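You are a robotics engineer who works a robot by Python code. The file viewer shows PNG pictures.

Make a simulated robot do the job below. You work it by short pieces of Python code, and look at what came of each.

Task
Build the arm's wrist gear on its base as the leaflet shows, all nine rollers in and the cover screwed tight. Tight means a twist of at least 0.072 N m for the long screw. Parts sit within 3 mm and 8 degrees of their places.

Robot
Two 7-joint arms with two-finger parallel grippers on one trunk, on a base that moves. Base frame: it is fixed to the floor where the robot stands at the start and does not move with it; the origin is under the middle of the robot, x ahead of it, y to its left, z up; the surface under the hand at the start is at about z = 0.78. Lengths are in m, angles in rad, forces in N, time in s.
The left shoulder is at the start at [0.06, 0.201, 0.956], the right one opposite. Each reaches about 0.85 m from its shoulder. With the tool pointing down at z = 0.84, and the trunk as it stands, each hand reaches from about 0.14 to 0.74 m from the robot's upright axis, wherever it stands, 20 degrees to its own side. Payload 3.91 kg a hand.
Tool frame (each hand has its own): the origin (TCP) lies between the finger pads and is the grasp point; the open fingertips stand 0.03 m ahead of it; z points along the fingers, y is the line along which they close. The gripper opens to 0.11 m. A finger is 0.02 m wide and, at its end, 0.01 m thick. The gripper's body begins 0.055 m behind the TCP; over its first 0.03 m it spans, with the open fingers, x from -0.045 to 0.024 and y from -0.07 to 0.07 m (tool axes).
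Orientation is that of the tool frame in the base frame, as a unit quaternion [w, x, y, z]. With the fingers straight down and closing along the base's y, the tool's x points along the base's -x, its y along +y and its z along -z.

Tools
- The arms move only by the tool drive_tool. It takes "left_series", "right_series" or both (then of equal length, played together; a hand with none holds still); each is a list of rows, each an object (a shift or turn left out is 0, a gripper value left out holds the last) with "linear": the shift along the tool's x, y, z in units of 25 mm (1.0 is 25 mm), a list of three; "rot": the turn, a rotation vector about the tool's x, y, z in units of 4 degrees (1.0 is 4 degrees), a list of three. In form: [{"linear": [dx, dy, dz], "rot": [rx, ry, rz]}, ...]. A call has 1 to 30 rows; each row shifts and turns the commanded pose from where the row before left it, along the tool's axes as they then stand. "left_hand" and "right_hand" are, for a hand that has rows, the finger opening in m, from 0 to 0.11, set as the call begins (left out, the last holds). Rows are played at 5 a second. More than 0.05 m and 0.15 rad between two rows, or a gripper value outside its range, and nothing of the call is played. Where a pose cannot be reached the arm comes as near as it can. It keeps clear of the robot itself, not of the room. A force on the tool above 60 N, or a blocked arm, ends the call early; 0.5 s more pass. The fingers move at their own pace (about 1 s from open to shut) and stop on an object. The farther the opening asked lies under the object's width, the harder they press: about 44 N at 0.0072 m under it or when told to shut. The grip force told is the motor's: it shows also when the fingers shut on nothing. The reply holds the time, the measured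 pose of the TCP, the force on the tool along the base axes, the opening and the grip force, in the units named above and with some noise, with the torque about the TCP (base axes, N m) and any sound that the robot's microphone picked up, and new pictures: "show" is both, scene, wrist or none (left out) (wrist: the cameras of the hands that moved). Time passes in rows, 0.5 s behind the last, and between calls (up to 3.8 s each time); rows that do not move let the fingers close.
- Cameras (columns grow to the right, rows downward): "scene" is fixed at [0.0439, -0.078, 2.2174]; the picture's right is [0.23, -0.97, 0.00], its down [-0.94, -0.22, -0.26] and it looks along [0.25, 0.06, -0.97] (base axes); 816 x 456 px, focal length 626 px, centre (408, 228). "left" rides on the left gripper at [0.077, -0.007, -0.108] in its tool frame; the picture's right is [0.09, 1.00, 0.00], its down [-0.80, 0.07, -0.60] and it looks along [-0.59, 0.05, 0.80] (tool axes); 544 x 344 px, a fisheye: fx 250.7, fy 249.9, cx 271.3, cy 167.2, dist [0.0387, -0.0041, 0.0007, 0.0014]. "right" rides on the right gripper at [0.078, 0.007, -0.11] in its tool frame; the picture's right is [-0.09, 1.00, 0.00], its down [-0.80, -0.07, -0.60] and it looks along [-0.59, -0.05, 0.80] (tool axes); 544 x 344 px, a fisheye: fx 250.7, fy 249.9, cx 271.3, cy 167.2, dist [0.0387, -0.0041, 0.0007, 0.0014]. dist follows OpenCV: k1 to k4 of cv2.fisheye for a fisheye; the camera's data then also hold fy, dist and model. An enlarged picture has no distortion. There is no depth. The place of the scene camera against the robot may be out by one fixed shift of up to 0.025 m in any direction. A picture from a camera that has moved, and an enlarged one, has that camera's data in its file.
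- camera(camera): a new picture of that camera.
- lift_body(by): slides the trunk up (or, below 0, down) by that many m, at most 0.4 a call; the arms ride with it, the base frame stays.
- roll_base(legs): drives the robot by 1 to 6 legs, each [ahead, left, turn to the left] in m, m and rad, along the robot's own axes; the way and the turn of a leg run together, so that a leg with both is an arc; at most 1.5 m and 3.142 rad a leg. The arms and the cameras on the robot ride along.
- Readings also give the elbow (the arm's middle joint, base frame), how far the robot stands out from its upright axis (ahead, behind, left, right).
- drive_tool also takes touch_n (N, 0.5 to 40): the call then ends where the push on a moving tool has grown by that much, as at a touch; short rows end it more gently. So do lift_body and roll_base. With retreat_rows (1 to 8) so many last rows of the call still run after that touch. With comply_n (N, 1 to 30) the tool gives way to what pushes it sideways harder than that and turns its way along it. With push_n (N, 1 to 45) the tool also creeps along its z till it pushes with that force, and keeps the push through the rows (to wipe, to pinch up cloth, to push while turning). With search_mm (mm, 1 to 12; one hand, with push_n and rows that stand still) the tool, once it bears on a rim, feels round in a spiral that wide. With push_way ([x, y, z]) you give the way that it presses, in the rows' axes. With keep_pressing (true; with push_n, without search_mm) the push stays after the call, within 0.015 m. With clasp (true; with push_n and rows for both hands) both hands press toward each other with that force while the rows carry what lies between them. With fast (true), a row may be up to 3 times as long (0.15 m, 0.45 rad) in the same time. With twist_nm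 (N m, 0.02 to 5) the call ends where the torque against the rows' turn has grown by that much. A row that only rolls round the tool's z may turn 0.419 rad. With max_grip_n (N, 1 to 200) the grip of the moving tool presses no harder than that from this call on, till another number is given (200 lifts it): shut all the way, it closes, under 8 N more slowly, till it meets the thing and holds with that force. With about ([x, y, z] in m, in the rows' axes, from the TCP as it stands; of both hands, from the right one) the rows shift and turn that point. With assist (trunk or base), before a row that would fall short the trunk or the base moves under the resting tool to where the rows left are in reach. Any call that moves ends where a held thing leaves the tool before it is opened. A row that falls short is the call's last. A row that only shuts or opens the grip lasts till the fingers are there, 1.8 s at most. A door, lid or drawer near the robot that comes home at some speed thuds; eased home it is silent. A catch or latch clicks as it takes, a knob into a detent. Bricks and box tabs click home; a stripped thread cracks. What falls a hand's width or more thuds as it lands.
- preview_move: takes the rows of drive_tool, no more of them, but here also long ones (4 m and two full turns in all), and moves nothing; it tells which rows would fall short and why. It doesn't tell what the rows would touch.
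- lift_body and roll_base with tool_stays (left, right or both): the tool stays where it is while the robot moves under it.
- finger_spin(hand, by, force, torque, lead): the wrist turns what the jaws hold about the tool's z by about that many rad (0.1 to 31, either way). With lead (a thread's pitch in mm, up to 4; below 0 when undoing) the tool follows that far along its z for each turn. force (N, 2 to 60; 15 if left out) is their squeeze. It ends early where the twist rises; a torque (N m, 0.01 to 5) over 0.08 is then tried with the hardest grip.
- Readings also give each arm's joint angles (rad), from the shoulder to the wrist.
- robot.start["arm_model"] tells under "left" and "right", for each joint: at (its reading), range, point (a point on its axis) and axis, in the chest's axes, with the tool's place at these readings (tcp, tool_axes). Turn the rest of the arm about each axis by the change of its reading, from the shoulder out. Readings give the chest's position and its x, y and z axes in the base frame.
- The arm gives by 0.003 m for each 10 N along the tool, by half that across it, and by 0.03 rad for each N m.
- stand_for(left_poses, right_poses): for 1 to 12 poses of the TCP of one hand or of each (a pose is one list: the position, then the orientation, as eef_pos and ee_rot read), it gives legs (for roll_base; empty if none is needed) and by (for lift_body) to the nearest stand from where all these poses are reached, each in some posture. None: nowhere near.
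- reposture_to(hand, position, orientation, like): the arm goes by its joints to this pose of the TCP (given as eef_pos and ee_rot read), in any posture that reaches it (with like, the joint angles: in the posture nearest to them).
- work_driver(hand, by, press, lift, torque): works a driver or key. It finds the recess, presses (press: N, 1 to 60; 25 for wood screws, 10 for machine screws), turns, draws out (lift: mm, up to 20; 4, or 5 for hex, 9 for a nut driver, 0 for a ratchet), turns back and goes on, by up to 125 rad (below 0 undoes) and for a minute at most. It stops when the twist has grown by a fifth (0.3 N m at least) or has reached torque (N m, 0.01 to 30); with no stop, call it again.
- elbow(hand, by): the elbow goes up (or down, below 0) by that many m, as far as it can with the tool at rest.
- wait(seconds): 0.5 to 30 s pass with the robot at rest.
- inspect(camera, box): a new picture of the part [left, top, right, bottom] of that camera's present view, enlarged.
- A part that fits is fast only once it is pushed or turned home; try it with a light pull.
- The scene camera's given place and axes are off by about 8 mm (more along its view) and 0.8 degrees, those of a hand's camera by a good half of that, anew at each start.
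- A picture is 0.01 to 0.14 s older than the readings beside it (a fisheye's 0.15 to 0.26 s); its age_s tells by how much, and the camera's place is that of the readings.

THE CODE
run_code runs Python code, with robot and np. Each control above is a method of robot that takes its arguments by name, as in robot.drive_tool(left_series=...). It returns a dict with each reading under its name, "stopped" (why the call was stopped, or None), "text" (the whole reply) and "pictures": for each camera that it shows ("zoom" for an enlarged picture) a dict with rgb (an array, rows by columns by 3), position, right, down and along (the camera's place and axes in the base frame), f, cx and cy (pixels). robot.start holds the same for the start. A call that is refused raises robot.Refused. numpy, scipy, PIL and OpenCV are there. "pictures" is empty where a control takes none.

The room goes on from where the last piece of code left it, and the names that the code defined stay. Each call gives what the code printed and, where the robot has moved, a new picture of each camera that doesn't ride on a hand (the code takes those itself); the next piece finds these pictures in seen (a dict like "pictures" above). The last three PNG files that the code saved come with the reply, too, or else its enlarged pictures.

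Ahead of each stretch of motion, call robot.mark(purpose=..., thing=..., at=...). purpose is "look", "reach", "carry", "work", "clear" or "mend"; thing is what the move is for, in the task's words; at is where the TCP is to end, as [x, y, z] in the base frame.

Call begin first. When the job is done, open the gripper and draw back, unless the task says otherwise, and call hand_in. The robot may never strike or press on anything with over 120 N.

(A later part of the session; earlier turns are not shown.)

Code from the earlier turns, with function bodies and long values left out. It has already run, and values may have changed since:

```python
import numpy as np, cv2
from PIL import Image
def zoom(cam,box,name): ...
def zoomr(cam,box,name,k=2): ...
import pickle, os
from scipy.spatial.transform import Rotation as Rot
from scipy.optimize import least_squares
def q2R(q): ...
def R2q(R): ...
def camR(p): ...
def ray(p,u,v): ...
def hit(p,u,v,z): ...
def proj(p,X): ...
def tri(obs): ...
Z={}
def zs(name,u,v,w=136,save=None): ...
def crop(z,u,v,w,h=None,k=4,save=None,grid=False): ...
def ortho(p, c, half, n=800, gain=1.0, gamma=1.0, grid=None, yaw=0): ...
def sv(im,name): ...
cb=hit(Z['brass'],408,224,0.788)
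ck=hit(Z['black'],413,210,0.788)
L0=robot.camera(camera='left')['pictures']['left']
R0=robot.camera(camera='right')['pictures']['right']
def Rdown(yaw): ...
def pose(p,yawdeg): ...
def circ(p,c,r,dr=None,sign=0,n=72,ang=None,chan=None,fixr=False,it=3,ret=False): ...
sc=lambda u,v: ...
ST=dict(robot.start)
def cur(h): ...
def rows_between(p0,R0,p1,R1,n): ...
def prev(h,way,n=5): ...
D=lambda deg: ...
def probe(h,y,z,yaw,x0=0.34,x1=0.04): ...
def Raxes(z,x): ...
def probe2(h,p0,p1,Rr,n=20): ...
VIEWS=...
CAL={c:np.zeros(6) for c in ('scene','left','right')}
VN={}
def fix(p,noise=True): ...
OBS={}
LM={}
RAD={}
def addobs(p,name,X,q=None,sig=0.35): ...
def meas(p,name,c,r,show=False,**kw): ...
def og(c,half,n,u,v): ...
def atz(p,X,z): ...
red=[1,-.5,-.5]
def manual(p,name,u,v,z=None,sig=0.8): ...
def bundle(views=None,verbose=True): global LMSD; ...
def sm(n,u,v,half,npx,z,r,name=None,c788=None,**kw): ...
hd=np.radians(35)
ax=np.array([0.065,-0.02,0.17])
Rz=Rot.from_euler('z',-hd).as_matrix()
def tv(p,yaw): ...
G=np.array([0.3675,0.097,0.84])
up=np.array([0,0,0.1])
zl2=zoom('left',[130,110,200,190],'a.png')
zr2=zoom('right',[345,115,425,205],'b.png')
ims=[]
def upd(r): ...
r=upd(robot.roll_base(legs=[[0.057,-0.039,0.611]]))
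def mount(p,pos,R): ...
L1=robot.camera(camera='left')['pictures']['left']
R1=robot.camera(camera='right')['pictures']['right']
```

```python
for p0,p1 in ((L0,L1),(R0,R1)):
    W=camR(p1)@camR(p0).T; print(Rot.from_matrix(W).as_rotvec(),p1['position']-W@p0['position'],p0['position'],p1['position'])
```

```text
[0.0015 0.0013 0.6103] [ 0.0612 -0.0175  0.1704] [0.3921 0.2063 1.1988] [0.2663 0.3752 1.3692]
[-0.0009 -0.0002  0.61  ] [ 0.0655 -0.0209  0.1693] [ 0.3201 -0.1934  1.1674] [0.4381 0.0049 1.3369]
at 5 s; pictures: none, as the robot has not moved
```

```python
MNT={}
for p0,p1,h,mp in ((L0,L1,'left',[0.0773,-0.0066,-0.1086]),(R0,R1,'right',[0.0778,0.0064,-0.1096])):
    a=mount(p0,np.array(robot.start[h+'_eef_pos']),q2R(robot.start[h+'_ee_rot'])); b=mount(p1,np.array(ST[h+'_eef_pos']),q2R(ST[h+'_ee_rot']))
    MNT[h]=(np.array(mp),Rot.from_matrix(np.stack([a[1],b[1]])).mean().as_matrix())
def cam2tool(h,F):
    R=Rot.from_matrix(camR(F)@MNT[h][1].T).as_matrix(); return F['position']-R@MNT[h][0],R
for k,F,h in (('L0',L0,'left'),('R0',R0,'right')):
    VIEWS[k]['p'],VIEWS[k]['R']=cam2tool(h,F); VIEWS[k]['sp']=0.0007; VIEWS[k]['sr']=0.0015
SIGP,SIGR=0.0005,0.0012
NV={'left':0,'right':0}; LAST={}; MS={'left':[],'right':[]}
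def renom(z,vn):
    v=VIEWS[vn]; C=v['W']@camR(z); z=dict(z); z['right'],z['down'],z['along']=C.T; z['position']=v['cp'].copy(); z['view']=vn; return z
def look(h):
    F=robot.camera(camera=h)['pictures'][h]; p2,R2=cam2tool(h,F); p1,R1_=cur(h); MS[h].append(mount(F,p1,R1_))
    p=(p1+p2)/2; R=Rot.from_matrix(np.stack([R1_,R2])).mean().as_matrix()
    NV[h]+=1; vn=h[0].upper()+str(NV[h])
    VIEWS[vn]=dict(cam=h,p=p,R=R,W=R@MNT[h][1]@camR(F).T,cp=p+R@MNT[h][0],grip=ST[h+'_grip_width'],zs=[])
    F=renom(F,vn); VIEWS[vn]['F']=F; LAST[h]=vn; return F
def zat(h,X,w=90,save=None):
    vn=LAST[h]; F=VIEWS[vn]['F']; u,v=proj(fix(F),np.array(X,float))[0]
    u=float(np.clip(u,w/2,544-w/2)); v=float(np.clip(v,w/2,344-w/2))
    z=renom(robot.inspect(camera=h,box=[u-w/2,v-w/2,u+w/2,v+w/2])['pictures']['zoom'],vn); VIEWS[vn]['zs'].append(z)
    if save: sv(z['rgb'],save)
    return z
def toolpose(vn):
    v=VIEWS[vn]; w=VN.get(vn,np.zeros(6)); return v['p']+w[:3],Rot.from_rotvec(w[3:]).as_matrix()@v['R']
def yawof(R): return np.degrees(np.arctan2(-R[1,0],-R[0,0]))
def tilt(R): return np.degrees(R[:2,2])
EST={h:cur(h) for h in ('left','right')}
def path(p0,R0,pts,R1,vmax=0.04,wmax=0.12,n=None,rspan=(0,1),blend=0.05):
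    P=[np.array(p0,float)]+[np.array(p,float) for p in pts]; Q=[P[0]]
    for i in range(1,len(P)-1):
        a=P[i-1]-P[i]; b=P[i+1]-P[i]; la,lb=np.linalg.norm(a),np.linalg.norm(b)
        A=P[i]+a/la*min(blend,la*.5); B=P[i]+b/lb*min(blend,lb*.5)
        for t in np.linspace(0,1,12): Q.append((1-t)**2*A+2*t*(1-t)*P[i]+t*t*B)
    Q.append(P[-1]); Q=np.array(Q); s=np.r_[0,np.cumsum(np.linalg.norm(np.diff(Q,axis=0),axis=1)+1e-9)]
    rv=Rot.from_matrix(R0.T@R1).as_rotvec()
    if n is None: n=int(np.clip(np.ceil(max(1.5*s[-1]/vmax,1.5*np.linalg.norm(rv)/wmax/(rspan[1]-rspan[0]))),2,30))
    t=np.arange(1,n+1)/n; e=t*t*(3-2*t); tr=np.clip((t-rspan[0])/(rspan[1]-rspan[0]),0,1); er=tr*tr*(3-2*tr)
    rows=[]; p,R=P[0],R0
    for k in range(n):
        pn=np.array([np.interp(e[k]*s[-1],s,Q[:,j]) for j in range(3)]); Rn=R0@Rot.from_rotvec(rv*er[k]).as_matrix()
        rows.append(dict(linear=[float(x) for x in R.T@(pn-p)/0.025],rot=[float(x) for x in np.degrees(Rot.from_matrix(R.T@Rn).as_rotvec())/4])); p,R=pn,Rn
    return rows
STILL=dict(linear=[0,0,0],rot=[0,0,0])
def brief(r,hs):
    for h in hs:
        p,R=cur(h); print(h,'pos',p,'yaw %.2f'%yawof(R),'tilt',tilt(R).round(2),'F',r.get(h+'_ft_force'),'T',r.get(h+'_torque'),'w',r.get(h+'_grip_width'),'gf',r.get(h+'_gripper_force'))
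    extra={k:v for k,v in r.items() if k not in robot.start and k not in('pictures',)}
    print('t',r.get('t'),'stopped',r['stopped'],'trunk',r.get('trunk travel left (down, up)'),extra)
def go2(moves,hold=0,quiet=False,**kw):
    """moves: {hand: dict(pts, R, w, ...)}"""
    rows={}
    mk=lambda h,m,n=None: path(*EST[h],m['pts'],m.get('R',EST[h][1]),**{**{k:m[k] for k in ('vmax','wmax','rspan','blend','n') if k in m},**({'n':n} if n else {})})
    n=max(len(mk(h,m)) for h,m in moves.items()); args={}
    for h,m in moves.items():
        args[h+'_series']=(mk(h,m,n)+[STILL]*hold)[:30]
        if m.get('w') is not None: args[h+'_hand']=m['w']
    r=upd(robot.drive_tool(**args,**kw))
    for h,m in moves.items():
        p1=np.array(m['pts'][-1],float); R1_=m.get('R',EST[h][1]); pm,Rm=cur(h)
        big=np.linalg.norm(p1-EST[h][0])>0.09 or Rot.from_matrix(R1_.T@EST[h][1]).magnitude()>0.15
        EST[h]=(pm,Rm) if (big or r['stopped'] or np.linalg.norm(pm-p1)>0.0035) else (p1,R1_)
    if not quiet: brief(r,list(moves))
    return r
def go(h,pts,R=None,w=None,hold=0,quiet=False,**kw):
    m=dict(pts=pts,w=w)
    if R is not None: m['R']=R
    for k in ('vmax','wmax','rspan','blend','n'):
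        if k in kw: m[k]=kw.pop(k)
    return go2({h:m},hold=hold,quiet=quiet,**kw)
# views from here
FR=look('right'); FL=look('left')
KIND={}
for n in LM:
    if n[0] in 'hc' and n[1:].isdigit(): KIND[n]=dict(sign=1)
    if n.startswith('blue'): KIND[n]=dict(sign=1,chan=[-.5,-.5,1.])
    if n.startswith('orange'): KIND[n]=dict(sign=1,chan=[1.,-.5,-.5])
KIND['wash']=dict(sign=-1); KIND['bear']=dict(sign=1,chan=red); KIND['brass']=dict(sign=-1,chan=[1,0,-1])
def shift_est(z,names,rng=0.006,step=0.0002):
    """coarse common xy shift of a set of circles in this picture"""
    q=fix(z); th=np.linspace(0,2*np.pi,24,endpoint=False); S=np.arange(-rng,rng+1e-9,step); sx,sy=np.meshgrid(S,S); sc_=np.zeros(sx.size)
    for n in names:
        k=KIND[n]; g=z['rgb'].astype(np.float32); g=g.mean(2) if k.get('chan') is None else g@np.array(k['chan'],np.float32); g=cv2.GaussianBlur(g,(0,0),1.0)
        for dr,sg in ((0.0005,1),(-0.0005,-1)):
            r=RAD[n]+dr; X=np.stack([LM[n][0]+sx.ravel()[:,None]+r*np.cos(th),LM[n][1]+sy.ravel()[:,None]+r*np.sin(th),np.full((sx.size,24),LM[n][2])],2).reshape(-1,3)
            uv=(proj(q,X)-.5).astype(np.float32); sc_+=sg*k['sign']*cv2.remap(g,uv[:,0].reshape(-1,24),uv[:,1].reshape(-1,24),cv2.INTER_LINEAR,borderMode=cv2.BORDER_REPLICATE).mean(1)
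    i=sc_.argmax(); return np.array([sx.ravel()[i],sy.ravel()[i],0])
def track(z,names,rng=0.006,show=False,tol=0.0012,sh=None,emax=0.2):
    q=fix(z); H,W=z['rgb'].shape[:2]
    def ins(n,s=0):
        uv=proj(q,LM[n]+s+np.array([[1,0,0],[-1,0,0],[0,1,0],[0,-1,0]])*(RAD[n]+0.001)); return (uv>0).all() and (uv[:,0]<W).all() and (uv[:,1]<H).all()
    names=[n for n in names if ins(n)]
    if not names: return []
    s=shift_est(z,names,rng) if sh is None else sh; ok=[]
    for n in names:
        if not ins(n,s): continue
        c,r,e=circ(q,LM[n]+s,RAD[n],dr=0.0012,**KIND[n])
        good=np.linalg.norm(c-LM[n]-s)<tol and abs(r-RAD[n])<0.0005+0.02*RAD[n] and e<emax
        if good: addobs(z,n,c,q,sig=0.35+5*max(e-0.06,0)); ok.append((n,c,r))
        if show or not good: print(z['view'],n,((c-LM[n])*1e3).round(2),round(r*1e3,2),round(e,3),'' if good else 'REJ')
    return ok
def draw(z,items,col=(0,255,255),im=None,k=1,gain=1.3):
    q=fix(z); im=cv2.resize(np.clip(z['rgb']*gain,0,255).astype(np.uint8),None,fx=k,fy=k,interpolation=cv2.INTER_CUBIC) if im is None else im; th=np.linspace(0,2*np.pi,40,endpoint=False)
    for it in items:
        c,r=it[-2],it[-1]; uv=proj(q,c+np.stack([r*np.cos(th),r*np.sin(th),0*th],1))*k-.5
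        for u,v in uv:
            if abs(u)<1e4 and abs(v)<1e4: cv2.circle(im,(int(round(u*8)),int(round(v*8))),6,col,-1,cv2.LINE_AA,3)
    return im
HOLES=[f'h{i}' for i in range(9)]+[f'c{i}' for i in range(4)]
LM['h5']=hit(fix(Z['base']),*proj(Z['base'],np.array([0.3653,0.115,0.812]))[0],0.8091)
BLUE=['blue']+[f'blue{i}' for i in range(4)]; ORG=['orange']+[f'orange{i}' for i in range(4)]
ims=[]
for h,grp in (('right',HOLES),('right',BLUE),('right',ORG),('right',['wash']),('right',['bear']),('left',BLUE),('left',['wash']),('left',['bear']),('left',ORG)):
    z=zat(h,np.mean([LM[n] for n in grp],0),80); ok=track(z,grp,0.009); ims.append(draw(z,ok))
sv(np.vstack([np.hstack(ims[i:i+3]) for i in (0,3,6)]),'a.png')
bundle()
print({n:LM[n] for n in ('h0','blue','orange','wash','bear')})
robot.mark(purpose='reach',thing='brass cam',at=[0.7415,-0.088,0.88])
r=go('right',[[0.70,-0.065,1.0],[0.7415,-0.088,0.88]],D(59.4),w=0.04,hold=1,blend=0.1)
```

```text
L1 orange [-3.8   6.88  0.  ] 9.49 0.256 REJ
L1 orange1 [-3.91  7.36  0.  ] 3.93 0.215 REJ
L1 orange2 [-3.92  7.63  0.  ] 4.2 0.234 REJ
L1 orange3 [-4.33  7.61  0.  ] 3.84 0.245 REJ
scene [ 0.    4.79 -7.53  5.53  8.96 -0.34] sd [4.38 4.57 5.52 3.2  3.31 3.63]
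left [ 2.41  3.64 -2.56  6.91  5.99 -2.42] sd [2.15 1.99 2.22 2.68 3.31 3.63]
right [ 2.73 -2.39  2.42  2.98  4.57  2.62] sd [2.02 1.85 2.2  2.83 3.44 3.65]
res mm median 0.055 [(('R0', 'p1'), np.float64(1.04)), (('L1', 'orange0'), np.float64(0.89)), (('R0', 'p2'), np.float64(0.81)), (('R0', 'p0'), np.float64(0.77)), (('R0', 'shaft'), np.float64(0.48)), (('R0', 'p3'), np.float64(0.47))]
{'h0': array([0.3634, 0.0669, 0.8051]), 'blue': array([0.6409, 0.0036, 0.7772]), 'orange': array([ 0.7771, -0.1761,  0.7758]), 'wash': array([0.5027, 0.2692, 0.7796]), 'bear': array([0.5178, 0.0989, 0.7761])}
right pos [ 0.7401 -0.0874  0.8798] yaw 59.33 tilt [-0.37  0.19] F [-0.6, 0.1, 0.2] T [-0.01, -0.04, -0.02] w 0.0396 gf 0.1
t 9.0 stopped None trunk [-0.57, 0.02] {"right joints allow a turn about the tool's z of": [4.538, -2.618]}
at 9 s; pictures: scene, a.png
```

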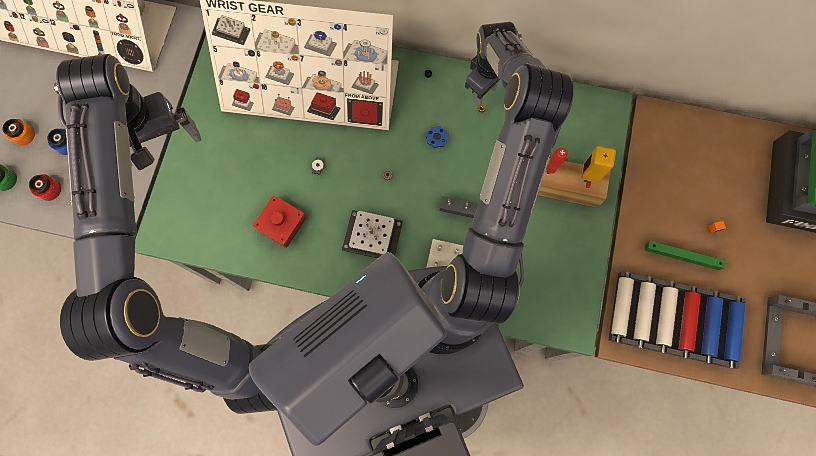

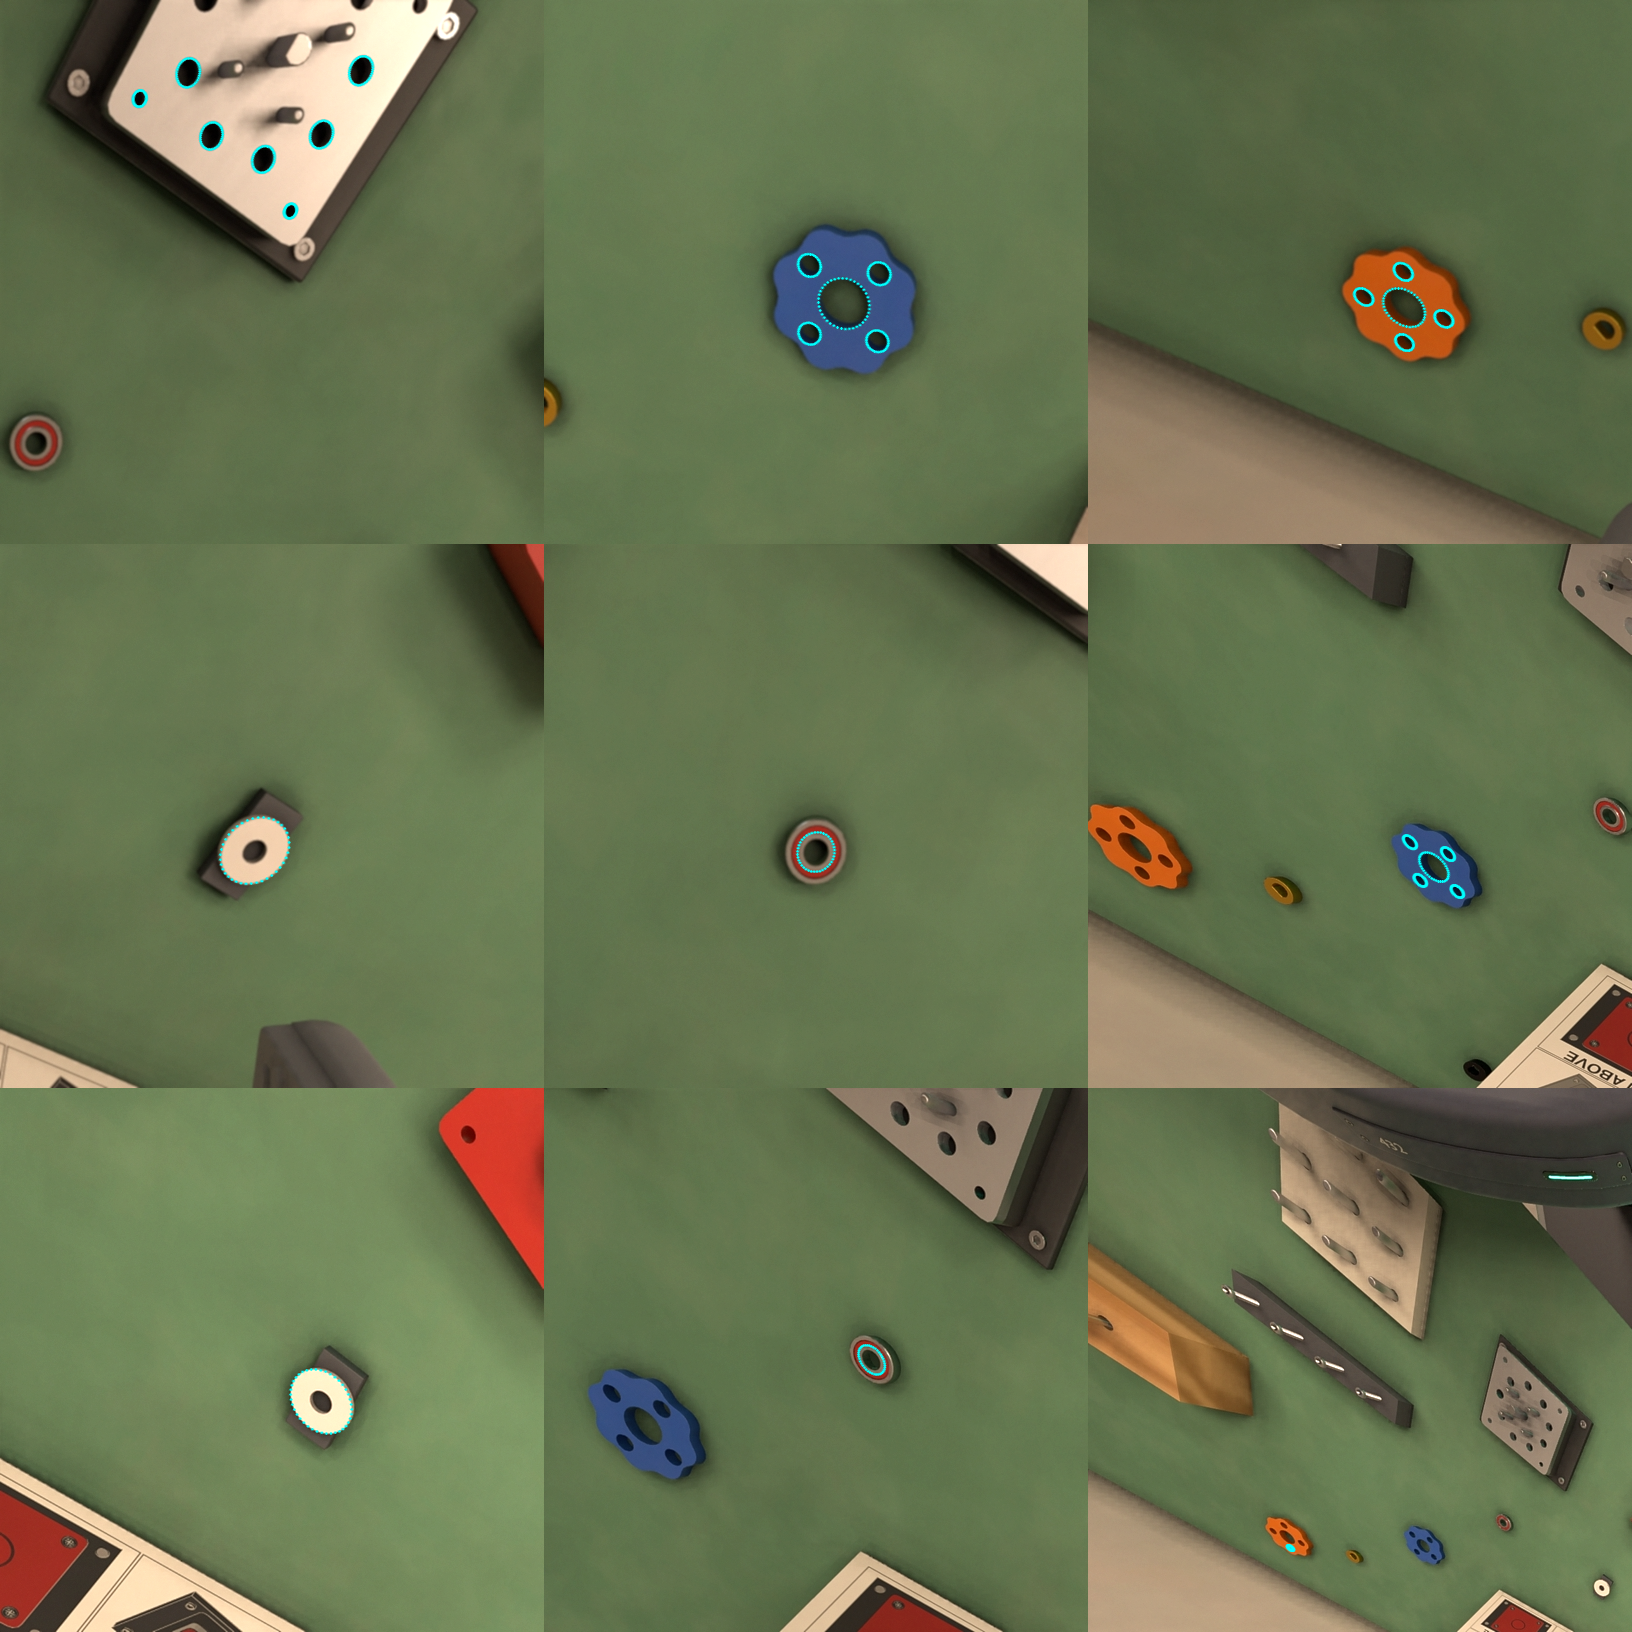

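```python
OBS.pop(('L1','orange0'),None)
def reS(n,z):  # re-seat a landmark seen only by the scene camera
    d,P,_=OBS[('S',n)]; x=CAL['scene']; d=Rot.from_rotvec(x[3:]).apply(d); P=P+x[:3]; LM[n]=P+d*(z-P[2])/d[2]
reS('brass',0.777); reS('black',0.777); print(LM['brass'],LM['black'])
KIND['black']=dict(sign=1,chan=[0,1,0])
F=look('right'); ims=[]
for grp,w in ((['brass'],70),(ORG,110),(['black'],70),(BLUE,110)):
    z=zat('right',np.mean([LM[n] for n in grp],0),w); Z['t'+grp[0]]=z; ims.append(draw(z,[(LM[n],RAD[n]) for n in grp]))
sv(np.vstack([np.hstack(ims[:2]),np.hstack(ims[2:])]),'a.png'); sv(F['rgb'],'b.png')
```

```text
[ 0.7402 -0.0886  0.777 ] [0.8037 0.0623 0.777 ]
at 9 s; pictures: a.png, b.png
```

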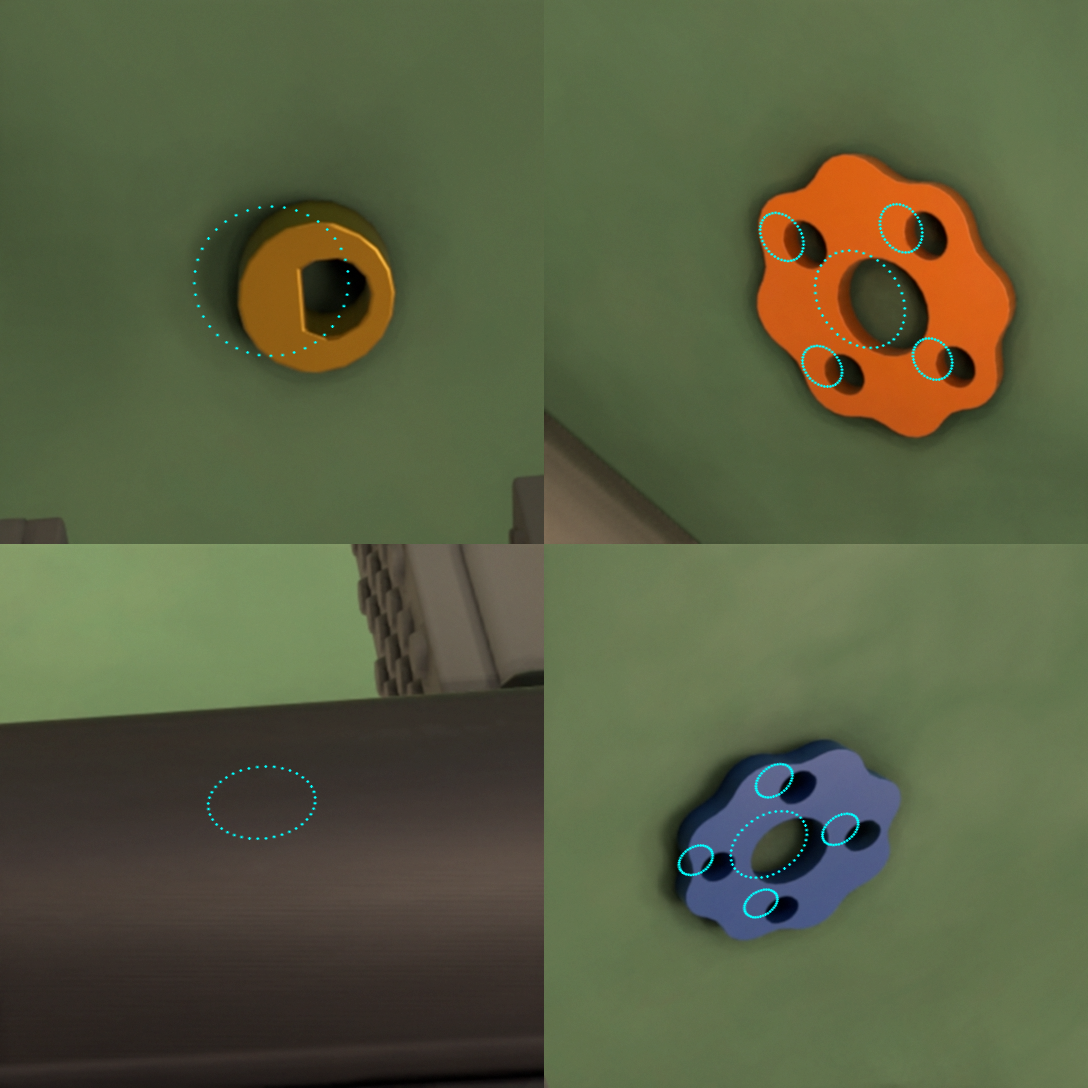

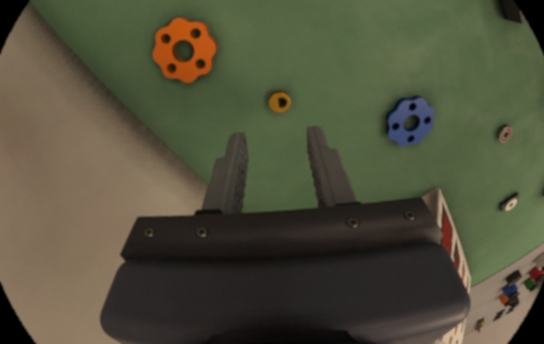

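```python
for grp in (['brass'],ORG,BLUE): track(Z['t'+grp[0]],grp,0.009,show=True)
bundle()
for n in ('bear','wash'):
    z=zat('right',LM[n],50); track(z,[n],0.009,show=True,emax=0.3)
bundle()
print({n:LM[n] for n in ('h0','blue','orange','brass','wash','bear')})
print({k:(v*1e3).round(1) for k,v in VN.items()})
vn=LAST['right']; p,R=toolpose(vn)
zf=zat('right',p+R@np.array([0,0,0.03]),100); Z['Rf3']=zf
im=cv2.resize(np.clip(zf['rgb']*1.8,0,255).astype(np.uint8),None,fx=2,fy=2,interpolation=cv2.INTER_CUBIC)
for sx in (-1,1):
    for sy in (-1,1):
        u=proj(fix(zf),p+R@np.array([sx*.01,sy*.02,.03]))[0]*2; cv2.circle(im,(int(u[0]),int(u[1])),3,(255,0,0),1)
sv(im,'a.png')
```

```text
R2 brass [-3.28  4.86  0.  ] 9.44 0.043 
R2 orange [-3.02  4.18  0.  ] 10.01 0.054 
R2 orange0 [-2.75  4.3   0.  ] 4.5 0.051 
R2 orange1 [-3.13  4.4   0.  ] 4.49 0.06 
R2 orange2 [-3.3   4.15  0.  ] 4.49 0.063 
R2 orange3 [-2.94  3.9   0.  ] 4.5 0.059 
R2 blue [-4.04  5.38  0.  ] 9.89 0.07 
R2 blue0 [-4.31  5.77  0.  ] 4.44 0.079 
R2 blue1 [-4.24  5.77  0.  ] 4.45 0.079 
R2 blue2 [-4.41  5.5   0.  ] 4.4 0.074 
R2 blue3 [-4.43  5.66  0.  ] 4.5 0.104 
scene [  1.39   0.65 -15.58   9.13  10.45   0.98] sd [3.86 3.9  3.39 2.59 2.66 2.73]
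left [ 5.3   1.62 -3.33  3.88  7.92 -3.39] sd [1.62 1.39 2.18 2.1  3.06 2.82]
right [ 5.22 -1.73  2.94 -1.11  5.36  1.57] sd [1.69 1.23 2.18 1.87 2.58 2.78]
res mm median 0.051 [(('R0', 'p1'), np.float64(1.03)), (('R0', 'p2'), np.float64(0.81)), (('R0', 'p0'), np.float64(0.78)), (('R0', 'p3'), np.float64(0.48)), (('R0', 'shaft'), np.float64(0.45)), (('S', 'r0'), np.float64(0.41))]
R2 bear [-0.55  0.23  0.  ] 7.05 0.078 
R2 wash [-0.06 -0.38  0.  ] 13.53 0.169 
scene [  0.72   0.74 -16.24   9.11   9.95   0.62] sd [3.76 3.66 3.3  2.45 2.59 2.68]
left [ 5.3   1.41 -3.39  3.83  8.01 -3.05] sd [1.59 1.33 2.17 2.08 3.05 2.76]
right [ 5.57 -1.59  2.97 -0.8   4.92  2.05] sd [1.59 1.18 2.18 1.8  2.34 2.73]
res mm median 0.052 [(('R0', 'p1'), np.float64(1.04)), (('R0', 'p2'), np.float64(0.81)), (('R0', 'p0'), np.float64(0.78)), (('R0', 'p3'), np.float64(0.48)), (('R0', 'shaft'), np.float64(0.45)), (('S', 'r0'), np.float64(0.41))]
{'h0': array([0.3598, 0.0669, 0.809 ]), 'blue': array([0.6351, 0.0045, 0.7805]), 'orange': array([ 0.7698, -0.1734,  0.7792]), 'brass': array([ 0.7335, -0.0867,  0.78  ]), 'wash': array([0.4976, 0.2676, 0.7843]), 'bear': array([0.5127, 0.0988, 0.7803])}
{'L0': array([-0.4,  0.7,  0.1,  1.1,  0.7, -0.4]), 'R0': array([ 0.2, -0. ,  0.1, -0.6, -0.5,  0.4]), 'L1': array([ 0.2, -0.2,  0.1, -0.6, -0.7,  0.4]), 'R1': array([-0.3,  0.1, -0.2, -0. ,  0.6,  0.3]), 'R2': array([ 0.2, -0.2,  0. ,  0.2,  0. , -0.6])}
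at 9 s; pictures: a.png
```

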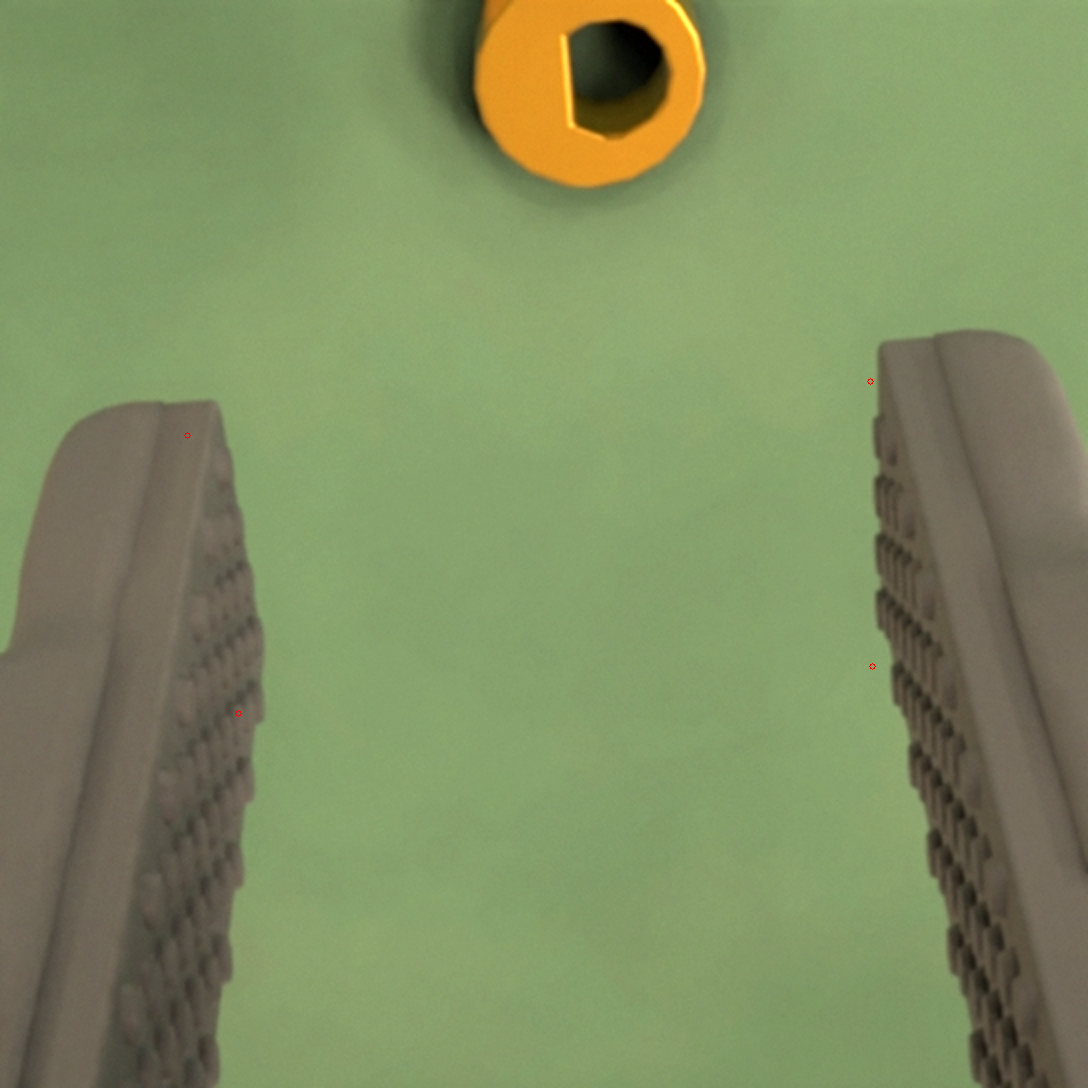

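```python
def tiles(items,w=48,k=6,cols=4,gain=1.8):
    T=[]
    for z,u,v in items:
        u0,v0=int(round(u-w/2)),int(round(v-w/2)); im=np.array(Image.fromarray(z['rgb']).crop((u0,v0,u0+w,v0+w)).resize((w*k,w*k),Image.BICUBIC))
        im=np.clip(im*gain,0,255).astype(np.uint8); c=(int((u-u0)*k),int((v-v0)*k))
        for d in ((1,0),(0,1),(-1,0),(0,-1)): cv2.line(im,(c[0]+d[0]*8,c[1]+d[1]*8),(c[0]+d[0]*30,c[1]+d[1]*30),(255,0,0),1)
        im[0]=0; im[:,0]=0; T.append(im)
    while len(T)%cols: T.append(T[0]*0)
    return np.vstack([np.hstack(T[i:i+cols]) for i in range(0,len(T),cols)])
FC=[('Rf1',1,1,91,75),('Rf1',-1,1,73,209),('Rf2',1,-1,353,97),('Rf2',-1,-1,398,243),
    ('Rf3',1,1,440,171),('Rf3',-1,1,439,300),('Rf3',1,-1,109,201),('Rf3',-1,-1,131,320),
    ('Lf1',1,-1,438,76),('Lf1',-1,-1,457,235),('Lf2',1,1,189,85),('Lf2',-1,1,140,232)]
sv(tiles([(Z[k],u,v) for k,_,_,u,v in FC]),'a.png')
```

```text
at 9 s; pictures: a.png
```

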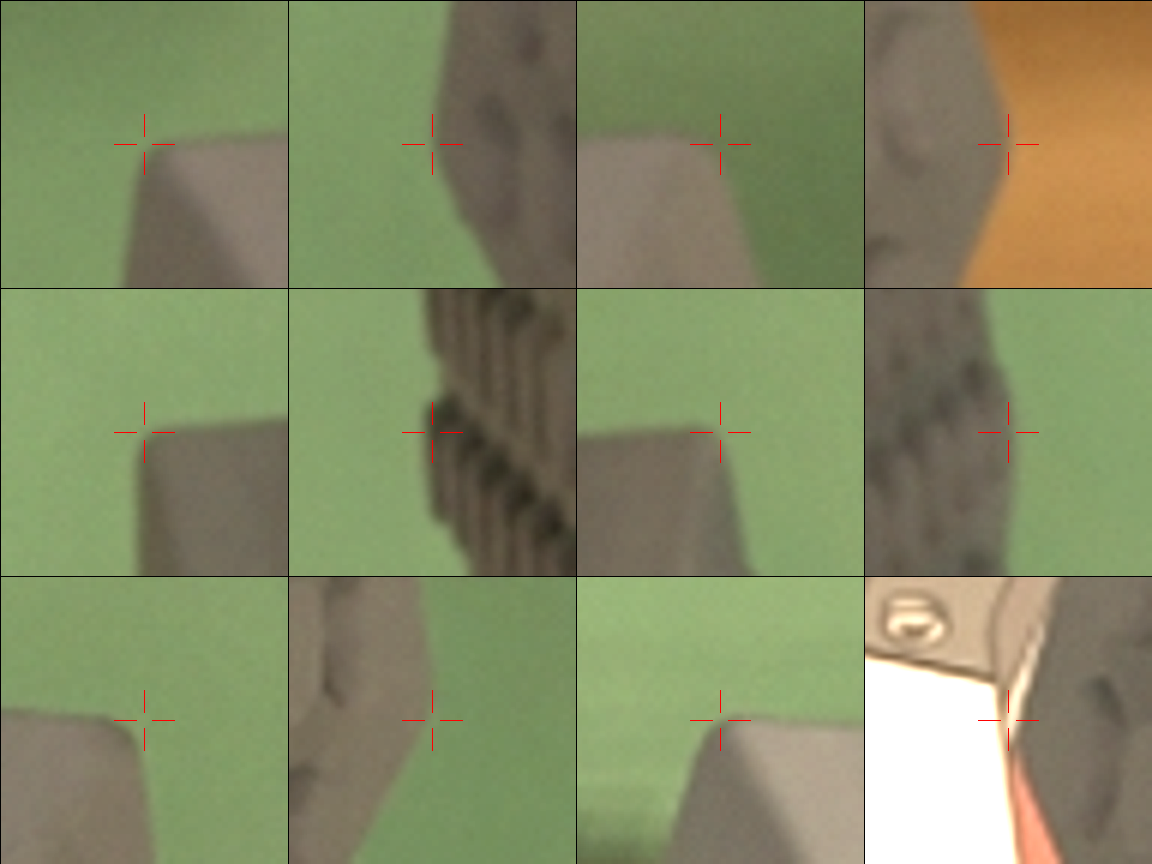

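```python
FC=[('Rf1',1,1,91,74,1.5),('Rf1',-1,1,73,209,3),('Rf2',1,-1,352,95,1.5),('Rf2',-1,-1,398.5,244,3),
    ('Rf3',1,1,439.3,170.5,1.5),('Rf3',1,-1,109,199.5,1.5),
    ('Lf1',1,-1,436.5,76,1.5),('Lf1',-1,-1,457.5,233,3),('Lf2',1,1,188,84,1.5),('Lf2',-1,1,140.5,236,3)]
VIEWS['L0']['grip']=0.1098; VIEWS['R0']['grip']=0.1101
FOBS=[]
def addfinger(z,sx,sy,u,v,s):
    V=VIEWS[z['view']]; FOBS.append((V['cam'],V['R'].T@ray(z,u,v),sx,sy,V['grip'],s/z['f']))
for k,sx,sy,u,v,s in FC: addfinger(Z[k],sx,sy,u,v,s)
FG=np.array([0.009,0.0])
def bundle(verbose=True,skip=()):
    global LMSD
    obs=[(k,o) for k,o in OBS.items() if k[0] not in skip]
    cnt={}
    for (v,n),o in obs: cnt[n]=cnt.get(n,0)+1
    names=[n for n in cnt if cnt[n]>1]; obs=[(k,o) for k,o in obs if k[1] in names]
    vs=sorted({k[0] for k,o in obs if k[0]!='S'}); cams=['scene','left','right']
    vi=np.array([vs.index(k[0]) if k[0]!='S' else len(vs) for k,o in obs]); ci=np.array([cams.index(VIEWS[k[0]]['cam']) for k,o in obs]); li=np.array([names.index(k[1]) for k,o in obs])
    d=np.array([o[0] for k,o in obs]); P=np.array([o[1] for k,o in obs]); sg=np.array([o[2] for k,o in obs])
    Rt=np.array([VIEWS[k[0]]['R'] for k,o in obs]); pt=np.array([VIEWS[k[0]]['p'] for k,o in obs])
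    dt=np.einsum('nji,nj->ni',Rt,d)
    e1=np.cross(d,[1,0.3,0]); e1/=np.linalg.norm(e1,axis=1)[:,None]; e2=np.cross(d,e1)
    nv=len(vs); pri=np.array([[.02]*3+[.012]*3,[.004]*3+[.008]*3,[.004]*3+[.008]*3])
    vp=np.array([[VIEWS[v].get('sp',SIGP)]*3+[VIEWS[v].get('sr',SIGR)]*3 for v in vs])
    fci=np.array([cams.index(o[0]) for o in FOBS]); fd=np.array([o[1] for o in FOBS]); fs=np.array([o[2:] for o in FOBS]); fm=np.array([MNT[o[0]][0] for o in FOBS])
    def un(x): return x[:18].reshape(3,6),np.vstack([x[18:18+6*nv].reshape(nv,6),np.zeros((1,6))]),x[18+6*nv:-2].reshape(-1,3)
    def ff(x,raw=False):
        C=x[:18].reshape(3,6)[fci]; a,dd=x[-2:]
        X=np.stack([fs[:,0]*a,fs[:,1]*(fs[:,2]/2+dd),np.full(len(fs),0.03)],1)-fm-C[:,:3]
        e=X/np.linalg.norm(X,axis=1)[:,None]-Rot.from_rotvec(C[:,3:]).apply(fd)
        if raw: return np.linalg.norm(e,axis=1)*0.165e3
        return np.r_[(e/fs[:,3:4]).ravel(),(a-0.0095)/0.001,dd/0.001]
    def f0_(x,raw=False):
        C,W,X=un(x); c=C[ci]; w=W[vi]
        dd=np.einsum('nij,nj->ni',Rt,Rot.from_rotvec(c[:,3:]).apply(dt)); pp=P+np.einsum('nij,nj->ni',Rt,c[:,:3])
        Wr=Rot.from_rotvec(w[:,3:]); dd=Wr.apply(dd); pp=pt+Wr.apply(pp-pt)+w[:,:3]
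        t=X[li]-pp; dist=np.linalg.norm(t,axis=1); e=t/dist[:,None]-dd
        r=np.stack([(e*e1).sum(1),(e*e2).sum(1)],1)
        if raw: return np.linalg.norm(r,axis=1)*dist
        r=r/sg[:,None]; m=np.linalg.norm(r,axis=1,keepdims=True)+1e-9; r=r*np.sqrt(4*np.log1p(m*m/4))/m
        return np.concatenate([r.ravel(),(C/pri).ravel(),(W[:-1]/vp).ravel()])
    f=lambda x:np.r_[f0_(x),ff(x)]
    x0=np.concatenate([np.concatenate([CAL[c] for c in cams]),np.concatenate([VN.get(v,np.zeros(6)) for v in vs]),np.concatenate([LM[n] for n in names]),FG])
    def jac(x):
        f0=f0_(x); g0=ff(x); J=np.zeros((len(f0)+len(g0),len(x))); no=len(obs); h=1e-7; rows=np.arange(2*no)
        for (off,idx,k,cntk) in ((0,ci,6,3),(18,vi,6,nv),(18+6*nv,li,3,len(names))):
            for j in range(k):
                xx=x.copy(); xx[off+j:off+k*cntk:k]+=h; df=(f0_(xx)-f0)[:2*no]/h; ii=np.repeat(idx,2); ok=ii<cntk
                J[rows[ok],off+k*ii[ok]+j]=df[ok]
        J[2*no+np.arange(18+6*nv),np.arange(18+6*nv)]=1/np.concatenate([pri.ravel(),vp.ravel()])
        for j in list(range(6,18))+[len(x)-2,len(x)-1]:
            xx=x.copy(); xx[j]+=h; J[len(f0):,j]=(ff(xx)-g0)/h
        return J
    x=x0.copy(); lam=1e-4; r=f(x); cost=r@r
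    for it in range(40):
        J=jac(x); H=J.T@J; g=J.T@r
        for _ in range(12):
            dx=-np.linalg.solve(H+lam*1e6*np.eye(len(x)),g); r2=f(x+dx)
            if r2@r2<cost: break
            lam=lam*10
        else: break
        x=x+dx; r=r2; imp=cost-r@r; cost=r@r; lam/=10
        if imp<1e-3: break
    C,W,X=un(x); FG[:]=x[-2:]
    for i,c in enumerate(cams): CAL[c]=C[i].copy()
    for i,v in enumerate(vs): VN[v]=W[i].copy()
    for i,n in enumerate(names): LM[n]=X[i].copy()
    e=f0_(x,True)*1e3; sd=np.sqrt(np.diag(np.linalg.inv(H)))
    LMSD={n:sd[18+6*nv+3*i:21+6*nv+3*i] for i,n in enumerate(names)}
    if verbose:
        for i,c in enumerate(cams): print(c,(C[i]*1e3).round(2),'sd',(sd[6*i:6*i+6]*1e3).round(2))
        print('finger',FG*1e3,'max res',ff(x,True).max().round(2),'cost %.0f/%d'%(cost,len(r)-len(x)),'res mm median %.3f'%np.median(e),[(obs[i][0],float(round(e[i],2))) for i in np.argsort(-e)[:4]])
for n in ('p0','p1','p2','p3'): OBS.pop(('R0',n),None)
bundle()
print({n:LM[n] for n in ('h0','blue','orange','brass','wash','bear')})
print({k:(v*1e3).round(1) for k,v in VN.items()})
```

```text
scene [-2.64  2.81 -4.95  8.6   8.64 -5.14] sd [3.22 2.99 2.25 2.11 2.4  1.41]
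left [  5.12   3.32 -10.85   7.59   5.32   2.73] sd [0.55 0.34 0.61 1.57 2.33 1.43]
right [ 8.25 -2.16 -6.43 -0.14  1.94  8.16] sd [0.52 0.32 0.67 1.6  1.88 1.41]
finger [9.6503 0.6694] max res 0.28 cost 53/143 res mm median 0.054 [(('S', 'r0'), 0.4), (('R0', 'shaft'), 0.38), (('L1', 'blue2'), 0.36), (('R1', 'wash'), 0.33)]
{'h0': array([0.3598, 0.0667, 0.8171]), 'blue': array([0.6354, 0.0026, 0.7892]), 'orange': array([ 0.7694, -0.1765,  0.7881]), 'brass': array([ 0.7335, -0.0894,  0.7888]), 'wash': array([0.499 , 0.267 , 0.7929]), 'bear': array([0.5133, 0.0978, 0.7889])}
{'L0': array([-0.6,  0.3,  1.1,  1. ,  1. , -0.6]), 'R0': array([ 0.2,  0.2, -0.2, -0.6, -0.6,  0.9]), 'L1': array([ 0.4, -0.3,  0.1, -0.5, -0.9,  0.4]), 'R1': array([-0.2,  0.5, -0.2,  0.4,  0.4,  0.4]), 'R2': array([ 0.1, -0.5, -0.3, -0.6, -0.3, -0.1])}
at 9 s; pictures: none, as the robot has not moved
```

```python
def line(p,c,nang,half,dr=0.001,sign=0,chan=None,n=24,it=2):
    """horizontal straight edge through about c with normal at angle nang (deg); returns point, normal angle"""
    img=p['rgb'].astype(np.float32); g=img.mean(2) if chan is None else img@np.array(chan,np.float32); g=cv2.GaussianBlur(g,(0,0),0.8); c=np.array(c,float); a=np.radians(nang)
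    for _ in range(it):
        N=np.array([np.cos(a),np.sin(a),0]); T=np.array([-N[1],N[0],0]); ts=np.linspace(-half,half,n); rs=np.linspace(-dr,dr,61)
        X=(c+ts[:,None,None]*T+rs[None,:,None]*N).reshape(-1,3); uv=(proj(p,X)-.5).astype(np.float32)
        v=cv2.remap(g,uv[:,0].reshape(n,61),uv[:,1].reshape(n,61),cv2.INTER_CUBIC); v=cv2.GaussianBlur(v,(0,1),sigmaX=1.5,sigmaY=0.01)
        d=np.gradient(v,axis=1); d=np.abs(d) if sign==0 else d*sign; j=d[:,2:-2].argmax(1)+2; i=np.arange(n)
        den=d[i,j-1]-2*d[i,j]+d[i,j+1]; o=np.clip(0.5*(d[i,j-1]-d[i,j+1])/np.where(np.abs(den)>1e-6,den,1),-1,1); re=rs[0]+(j+o)*(rs[1]-rs[0])
        s=least_squares(lambda x:(re-x[0]-x[1]*ts)*1e3,[np.median(re),0],loss='cauchy',f_scale=0.05,x_scale=[1e-3,0.1])
        c=c+N*s.x[0]; a-=np.arctan(s.x[1]); dr=max(dr*.6,0.0005)
    return c,np.degrees(a),np.median(np.abs(s.fun))
uvec=lambda deg:np.array([np.cos(np.radians(deg)),np.sin(np.radians(deg)),0])
for z in (Z['tbrass'],Z['brass'],zf):
    q=fix(z); c,r,e=circ(q,LM['brass'],0.0094,dr=0.001,sign=-1,chan=[1,0,-1]); 
    l,a,e2=line(q,c+uvec(-31)*0.0015,-31,0.003,sign=1); 
    hc,hr,e3=circ(q,c-uvec(-31)*0.0016,0.005,dr=0.001,sign=1,ang=(-31+65,-31+295))
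    print(c,r,'flat',a,((l-hc)@uvec(a))*1e3,e2,'hole',(hc-c)*1e3,hr,e3,np.degrees(np.arctan2(*(c-hc)[1::-1])))
Hc=np.array([LM[n] for n in HOLES[:9]]); GC=Hc.mean(0); print('gear centre',GC,'ring',np.linalg.norm(Hc-GC,axis=1)*1e3, 'yaw',np.mean([(np.degrees(np.arctan2(*(Hc[i]-GC)[1::-1]))+90-40*i+180)%360-180 for i in range(9)]))
for n in ('p0','p1','p2','p3','shaft'): print(n,(LM[n]-GC)*1e3)
q=fix(Z['base']); 
def heightS(q,n,xy):
    d,P,_=OBS[('S',n)]; x=CAL['scene']; d=Rot.from_rotvec(x[3:]).apply(d); P=P+x[:3]; t=((xy-P[:2])@d[:2])/(d[:2]@d[:2]); return P+d*t
print((heightS(q,'shaft',GC[:2])-GC)*1e3)
sv(np.hstack([ortho(fix(Z['tbrass']),LM['brass'],0.012,600,1.7,1,0.002),ortho(q,GC+[0,0,0.031],0.012,600,1.7,1,0.002)]),'a.png')
```

```text
[ 0.7336 -0.0894  0.7888] 0.009300552334221161 flat -30.779296309906602 3.2074117309480843 0.024764458437539112 hole [-1.2793  0.8932  0.    ] 0.004928824475387472 0.06720258625063022 -34.9226194660077
[ 0.7334 -0.0895  0.7888] 0.00932932584449792 flat -31.15501134954843 3.2134222359494964 0.04253464598199122 hole [-1.3254  0.8358  0.    ] 0.004927202073835706 0.057662798921684875 -32.23578049784551
[ 0.7335 -0.0893  0.7888] 0.009305306289126165 flat -30.81737389067864 3.222005096815141 0.03398949440208261 hole [-1.3123  0.8838  0.    ] 0.004878265722448509 0.04668082762407898 -33.961065067276465
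gear centre [0.3598 0.0976 0.8171] ring [30.8903 30.9436 30.9214 30.9198 30.9464 30.9194 30.9395 30.9129 30.9281] yaw -0.0010601418539787726
p0 [ 12.8997 -12.8995  23.3916]
p1 [13.0513 13.0587 23.1797]
p2 [-12.9469  13.2277  14.0155]
p3 [-12.8118 -12.8494  14.1384]
shaft [-0.1173  0.0419 30.9467]
[-0.0497  0.0915 30.5216]
at 9 s; pictures: a.png
```

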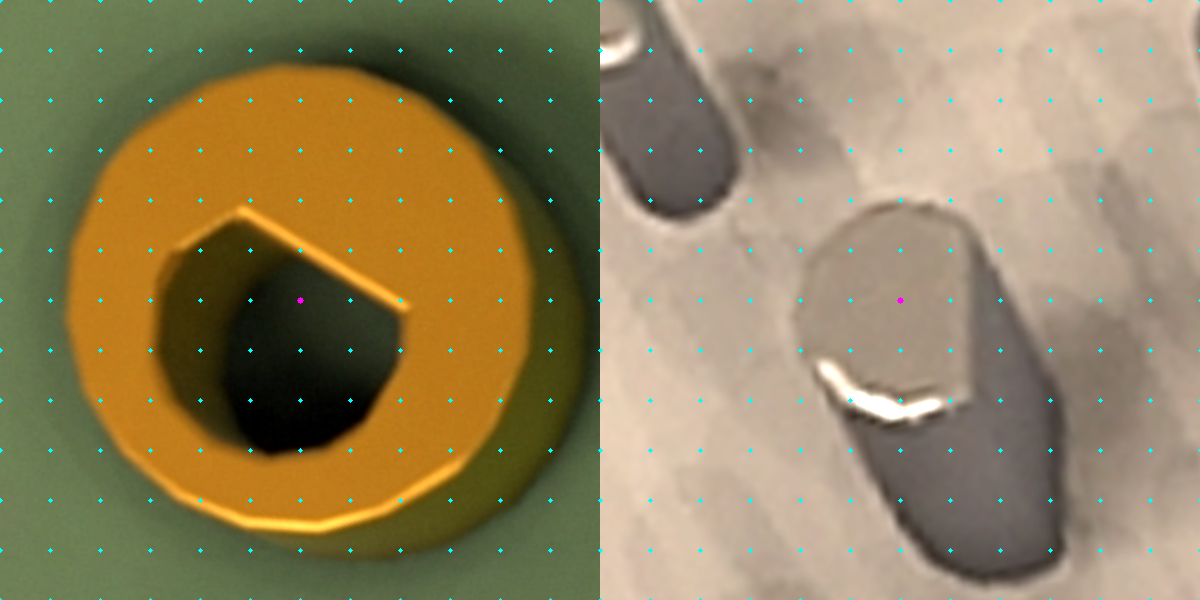

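```python
def sync(h): EST[h]=toolpose(LAST[h])
sync('right'); print(EST['right'][0],yawof(EST['right'][1]),tilt(EST['right'][1]))
robot.mark(purpose='reach',thing='brass cam',at=[0.7335,-0.0894,0.813])
r=go('right',[[0.7335,-0.0894,0.826]],D(59.2),w=0.03,hold=2,vmax=0.02)
F=look('right'); ims=[]
for grp,w in ((['brass'],90),(ORG,110),(BLUE,110)):
    z=zat('right',np.mean([LM[n] for n in grp],0),w); Z['t'+grp[0]]=z; ok=track(z,grp,0.004,show=grp[0]=='brass'); ims.append(draw(z,ok))
bundle(); p,R=toolpose(LAST['right']); print(p,yawof(R),tilt(R),LM['brass'],'cam in tool',R.T@(LM['brass']-p)*1e3)
def fingers(z,im,k=1):
    p,R=toolpose(z['view']); w=VIEWS[z['view']]['grip']
    for sx in (-1,1):
        for sy in (-1,1):
            u=proj(fix(z),p+R@np.array([sx*FG[0],sy*(w/2+FG[1]),.03]))[0]*k; cv2.circle(im,(int(u[0]),int(u[1])),3,(255,0,0),1)
    return im
fingers(Z['tbrass'],ims[0]); sv(np.hstack(ims),'a.png')
```

```text
[ 0.7396 -0.0884  0.8796] 59.256680106513336 [-0.3724  0.2263]
right pos [ 0.7335 -0.0882  0.8261] yaw 59.33 tilt [ 0.11 -0.2 ] F [-0.5, 0.4, 0.5] T [0.03, 0.0, -0.02] w 0.0295 gf 0.0
t 10.5 stopped None trunk [-0.57, 0.02] {'left_mean force': [-0.28, -0.23, 0.27], 'right_mean force': [-0.53, 0.17, -0.16], "right joints allow a turn about the tool's z of": [4.538, -2.618]}
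R3 brass [0.78 3.36 0.  ] 9.14 0.204 REJ
scene [-3.83  1.73 -4.68  9.35  7.8  -4.59] sd [3.1  2.86 2.17 2.   2.27 1.36]
left [  5.27   3.13 -10.87   6.73   4.57   2.19] sd [0.54 0.33 0.61 1.5  2.23 1.4 ]
right [ 8.52 -2.23 -6.41 -0.49  0.54  7.91] sd [0.5  0.3  0.67 1.48 1.7  1.35]
finger [9.6642 0.6945] max res 0.27 cost 62/163 res mm median 0.049 [(('S', 'r0'), 0.4), (('R0', 'shaft'), 0.37), (('R1', 'wash'), 0.35), (('L0', 'r2'), 0.31)]
[ 0.7329 -0.0888  0.8267] 59.28663029885686 [ 0.0826 -0.1768] [ 0.7342 -0.0891  0.7882] cam in tool [-0.5068 -1.1189 38.4468]
at 11 s; pictures: scene, a.png
```

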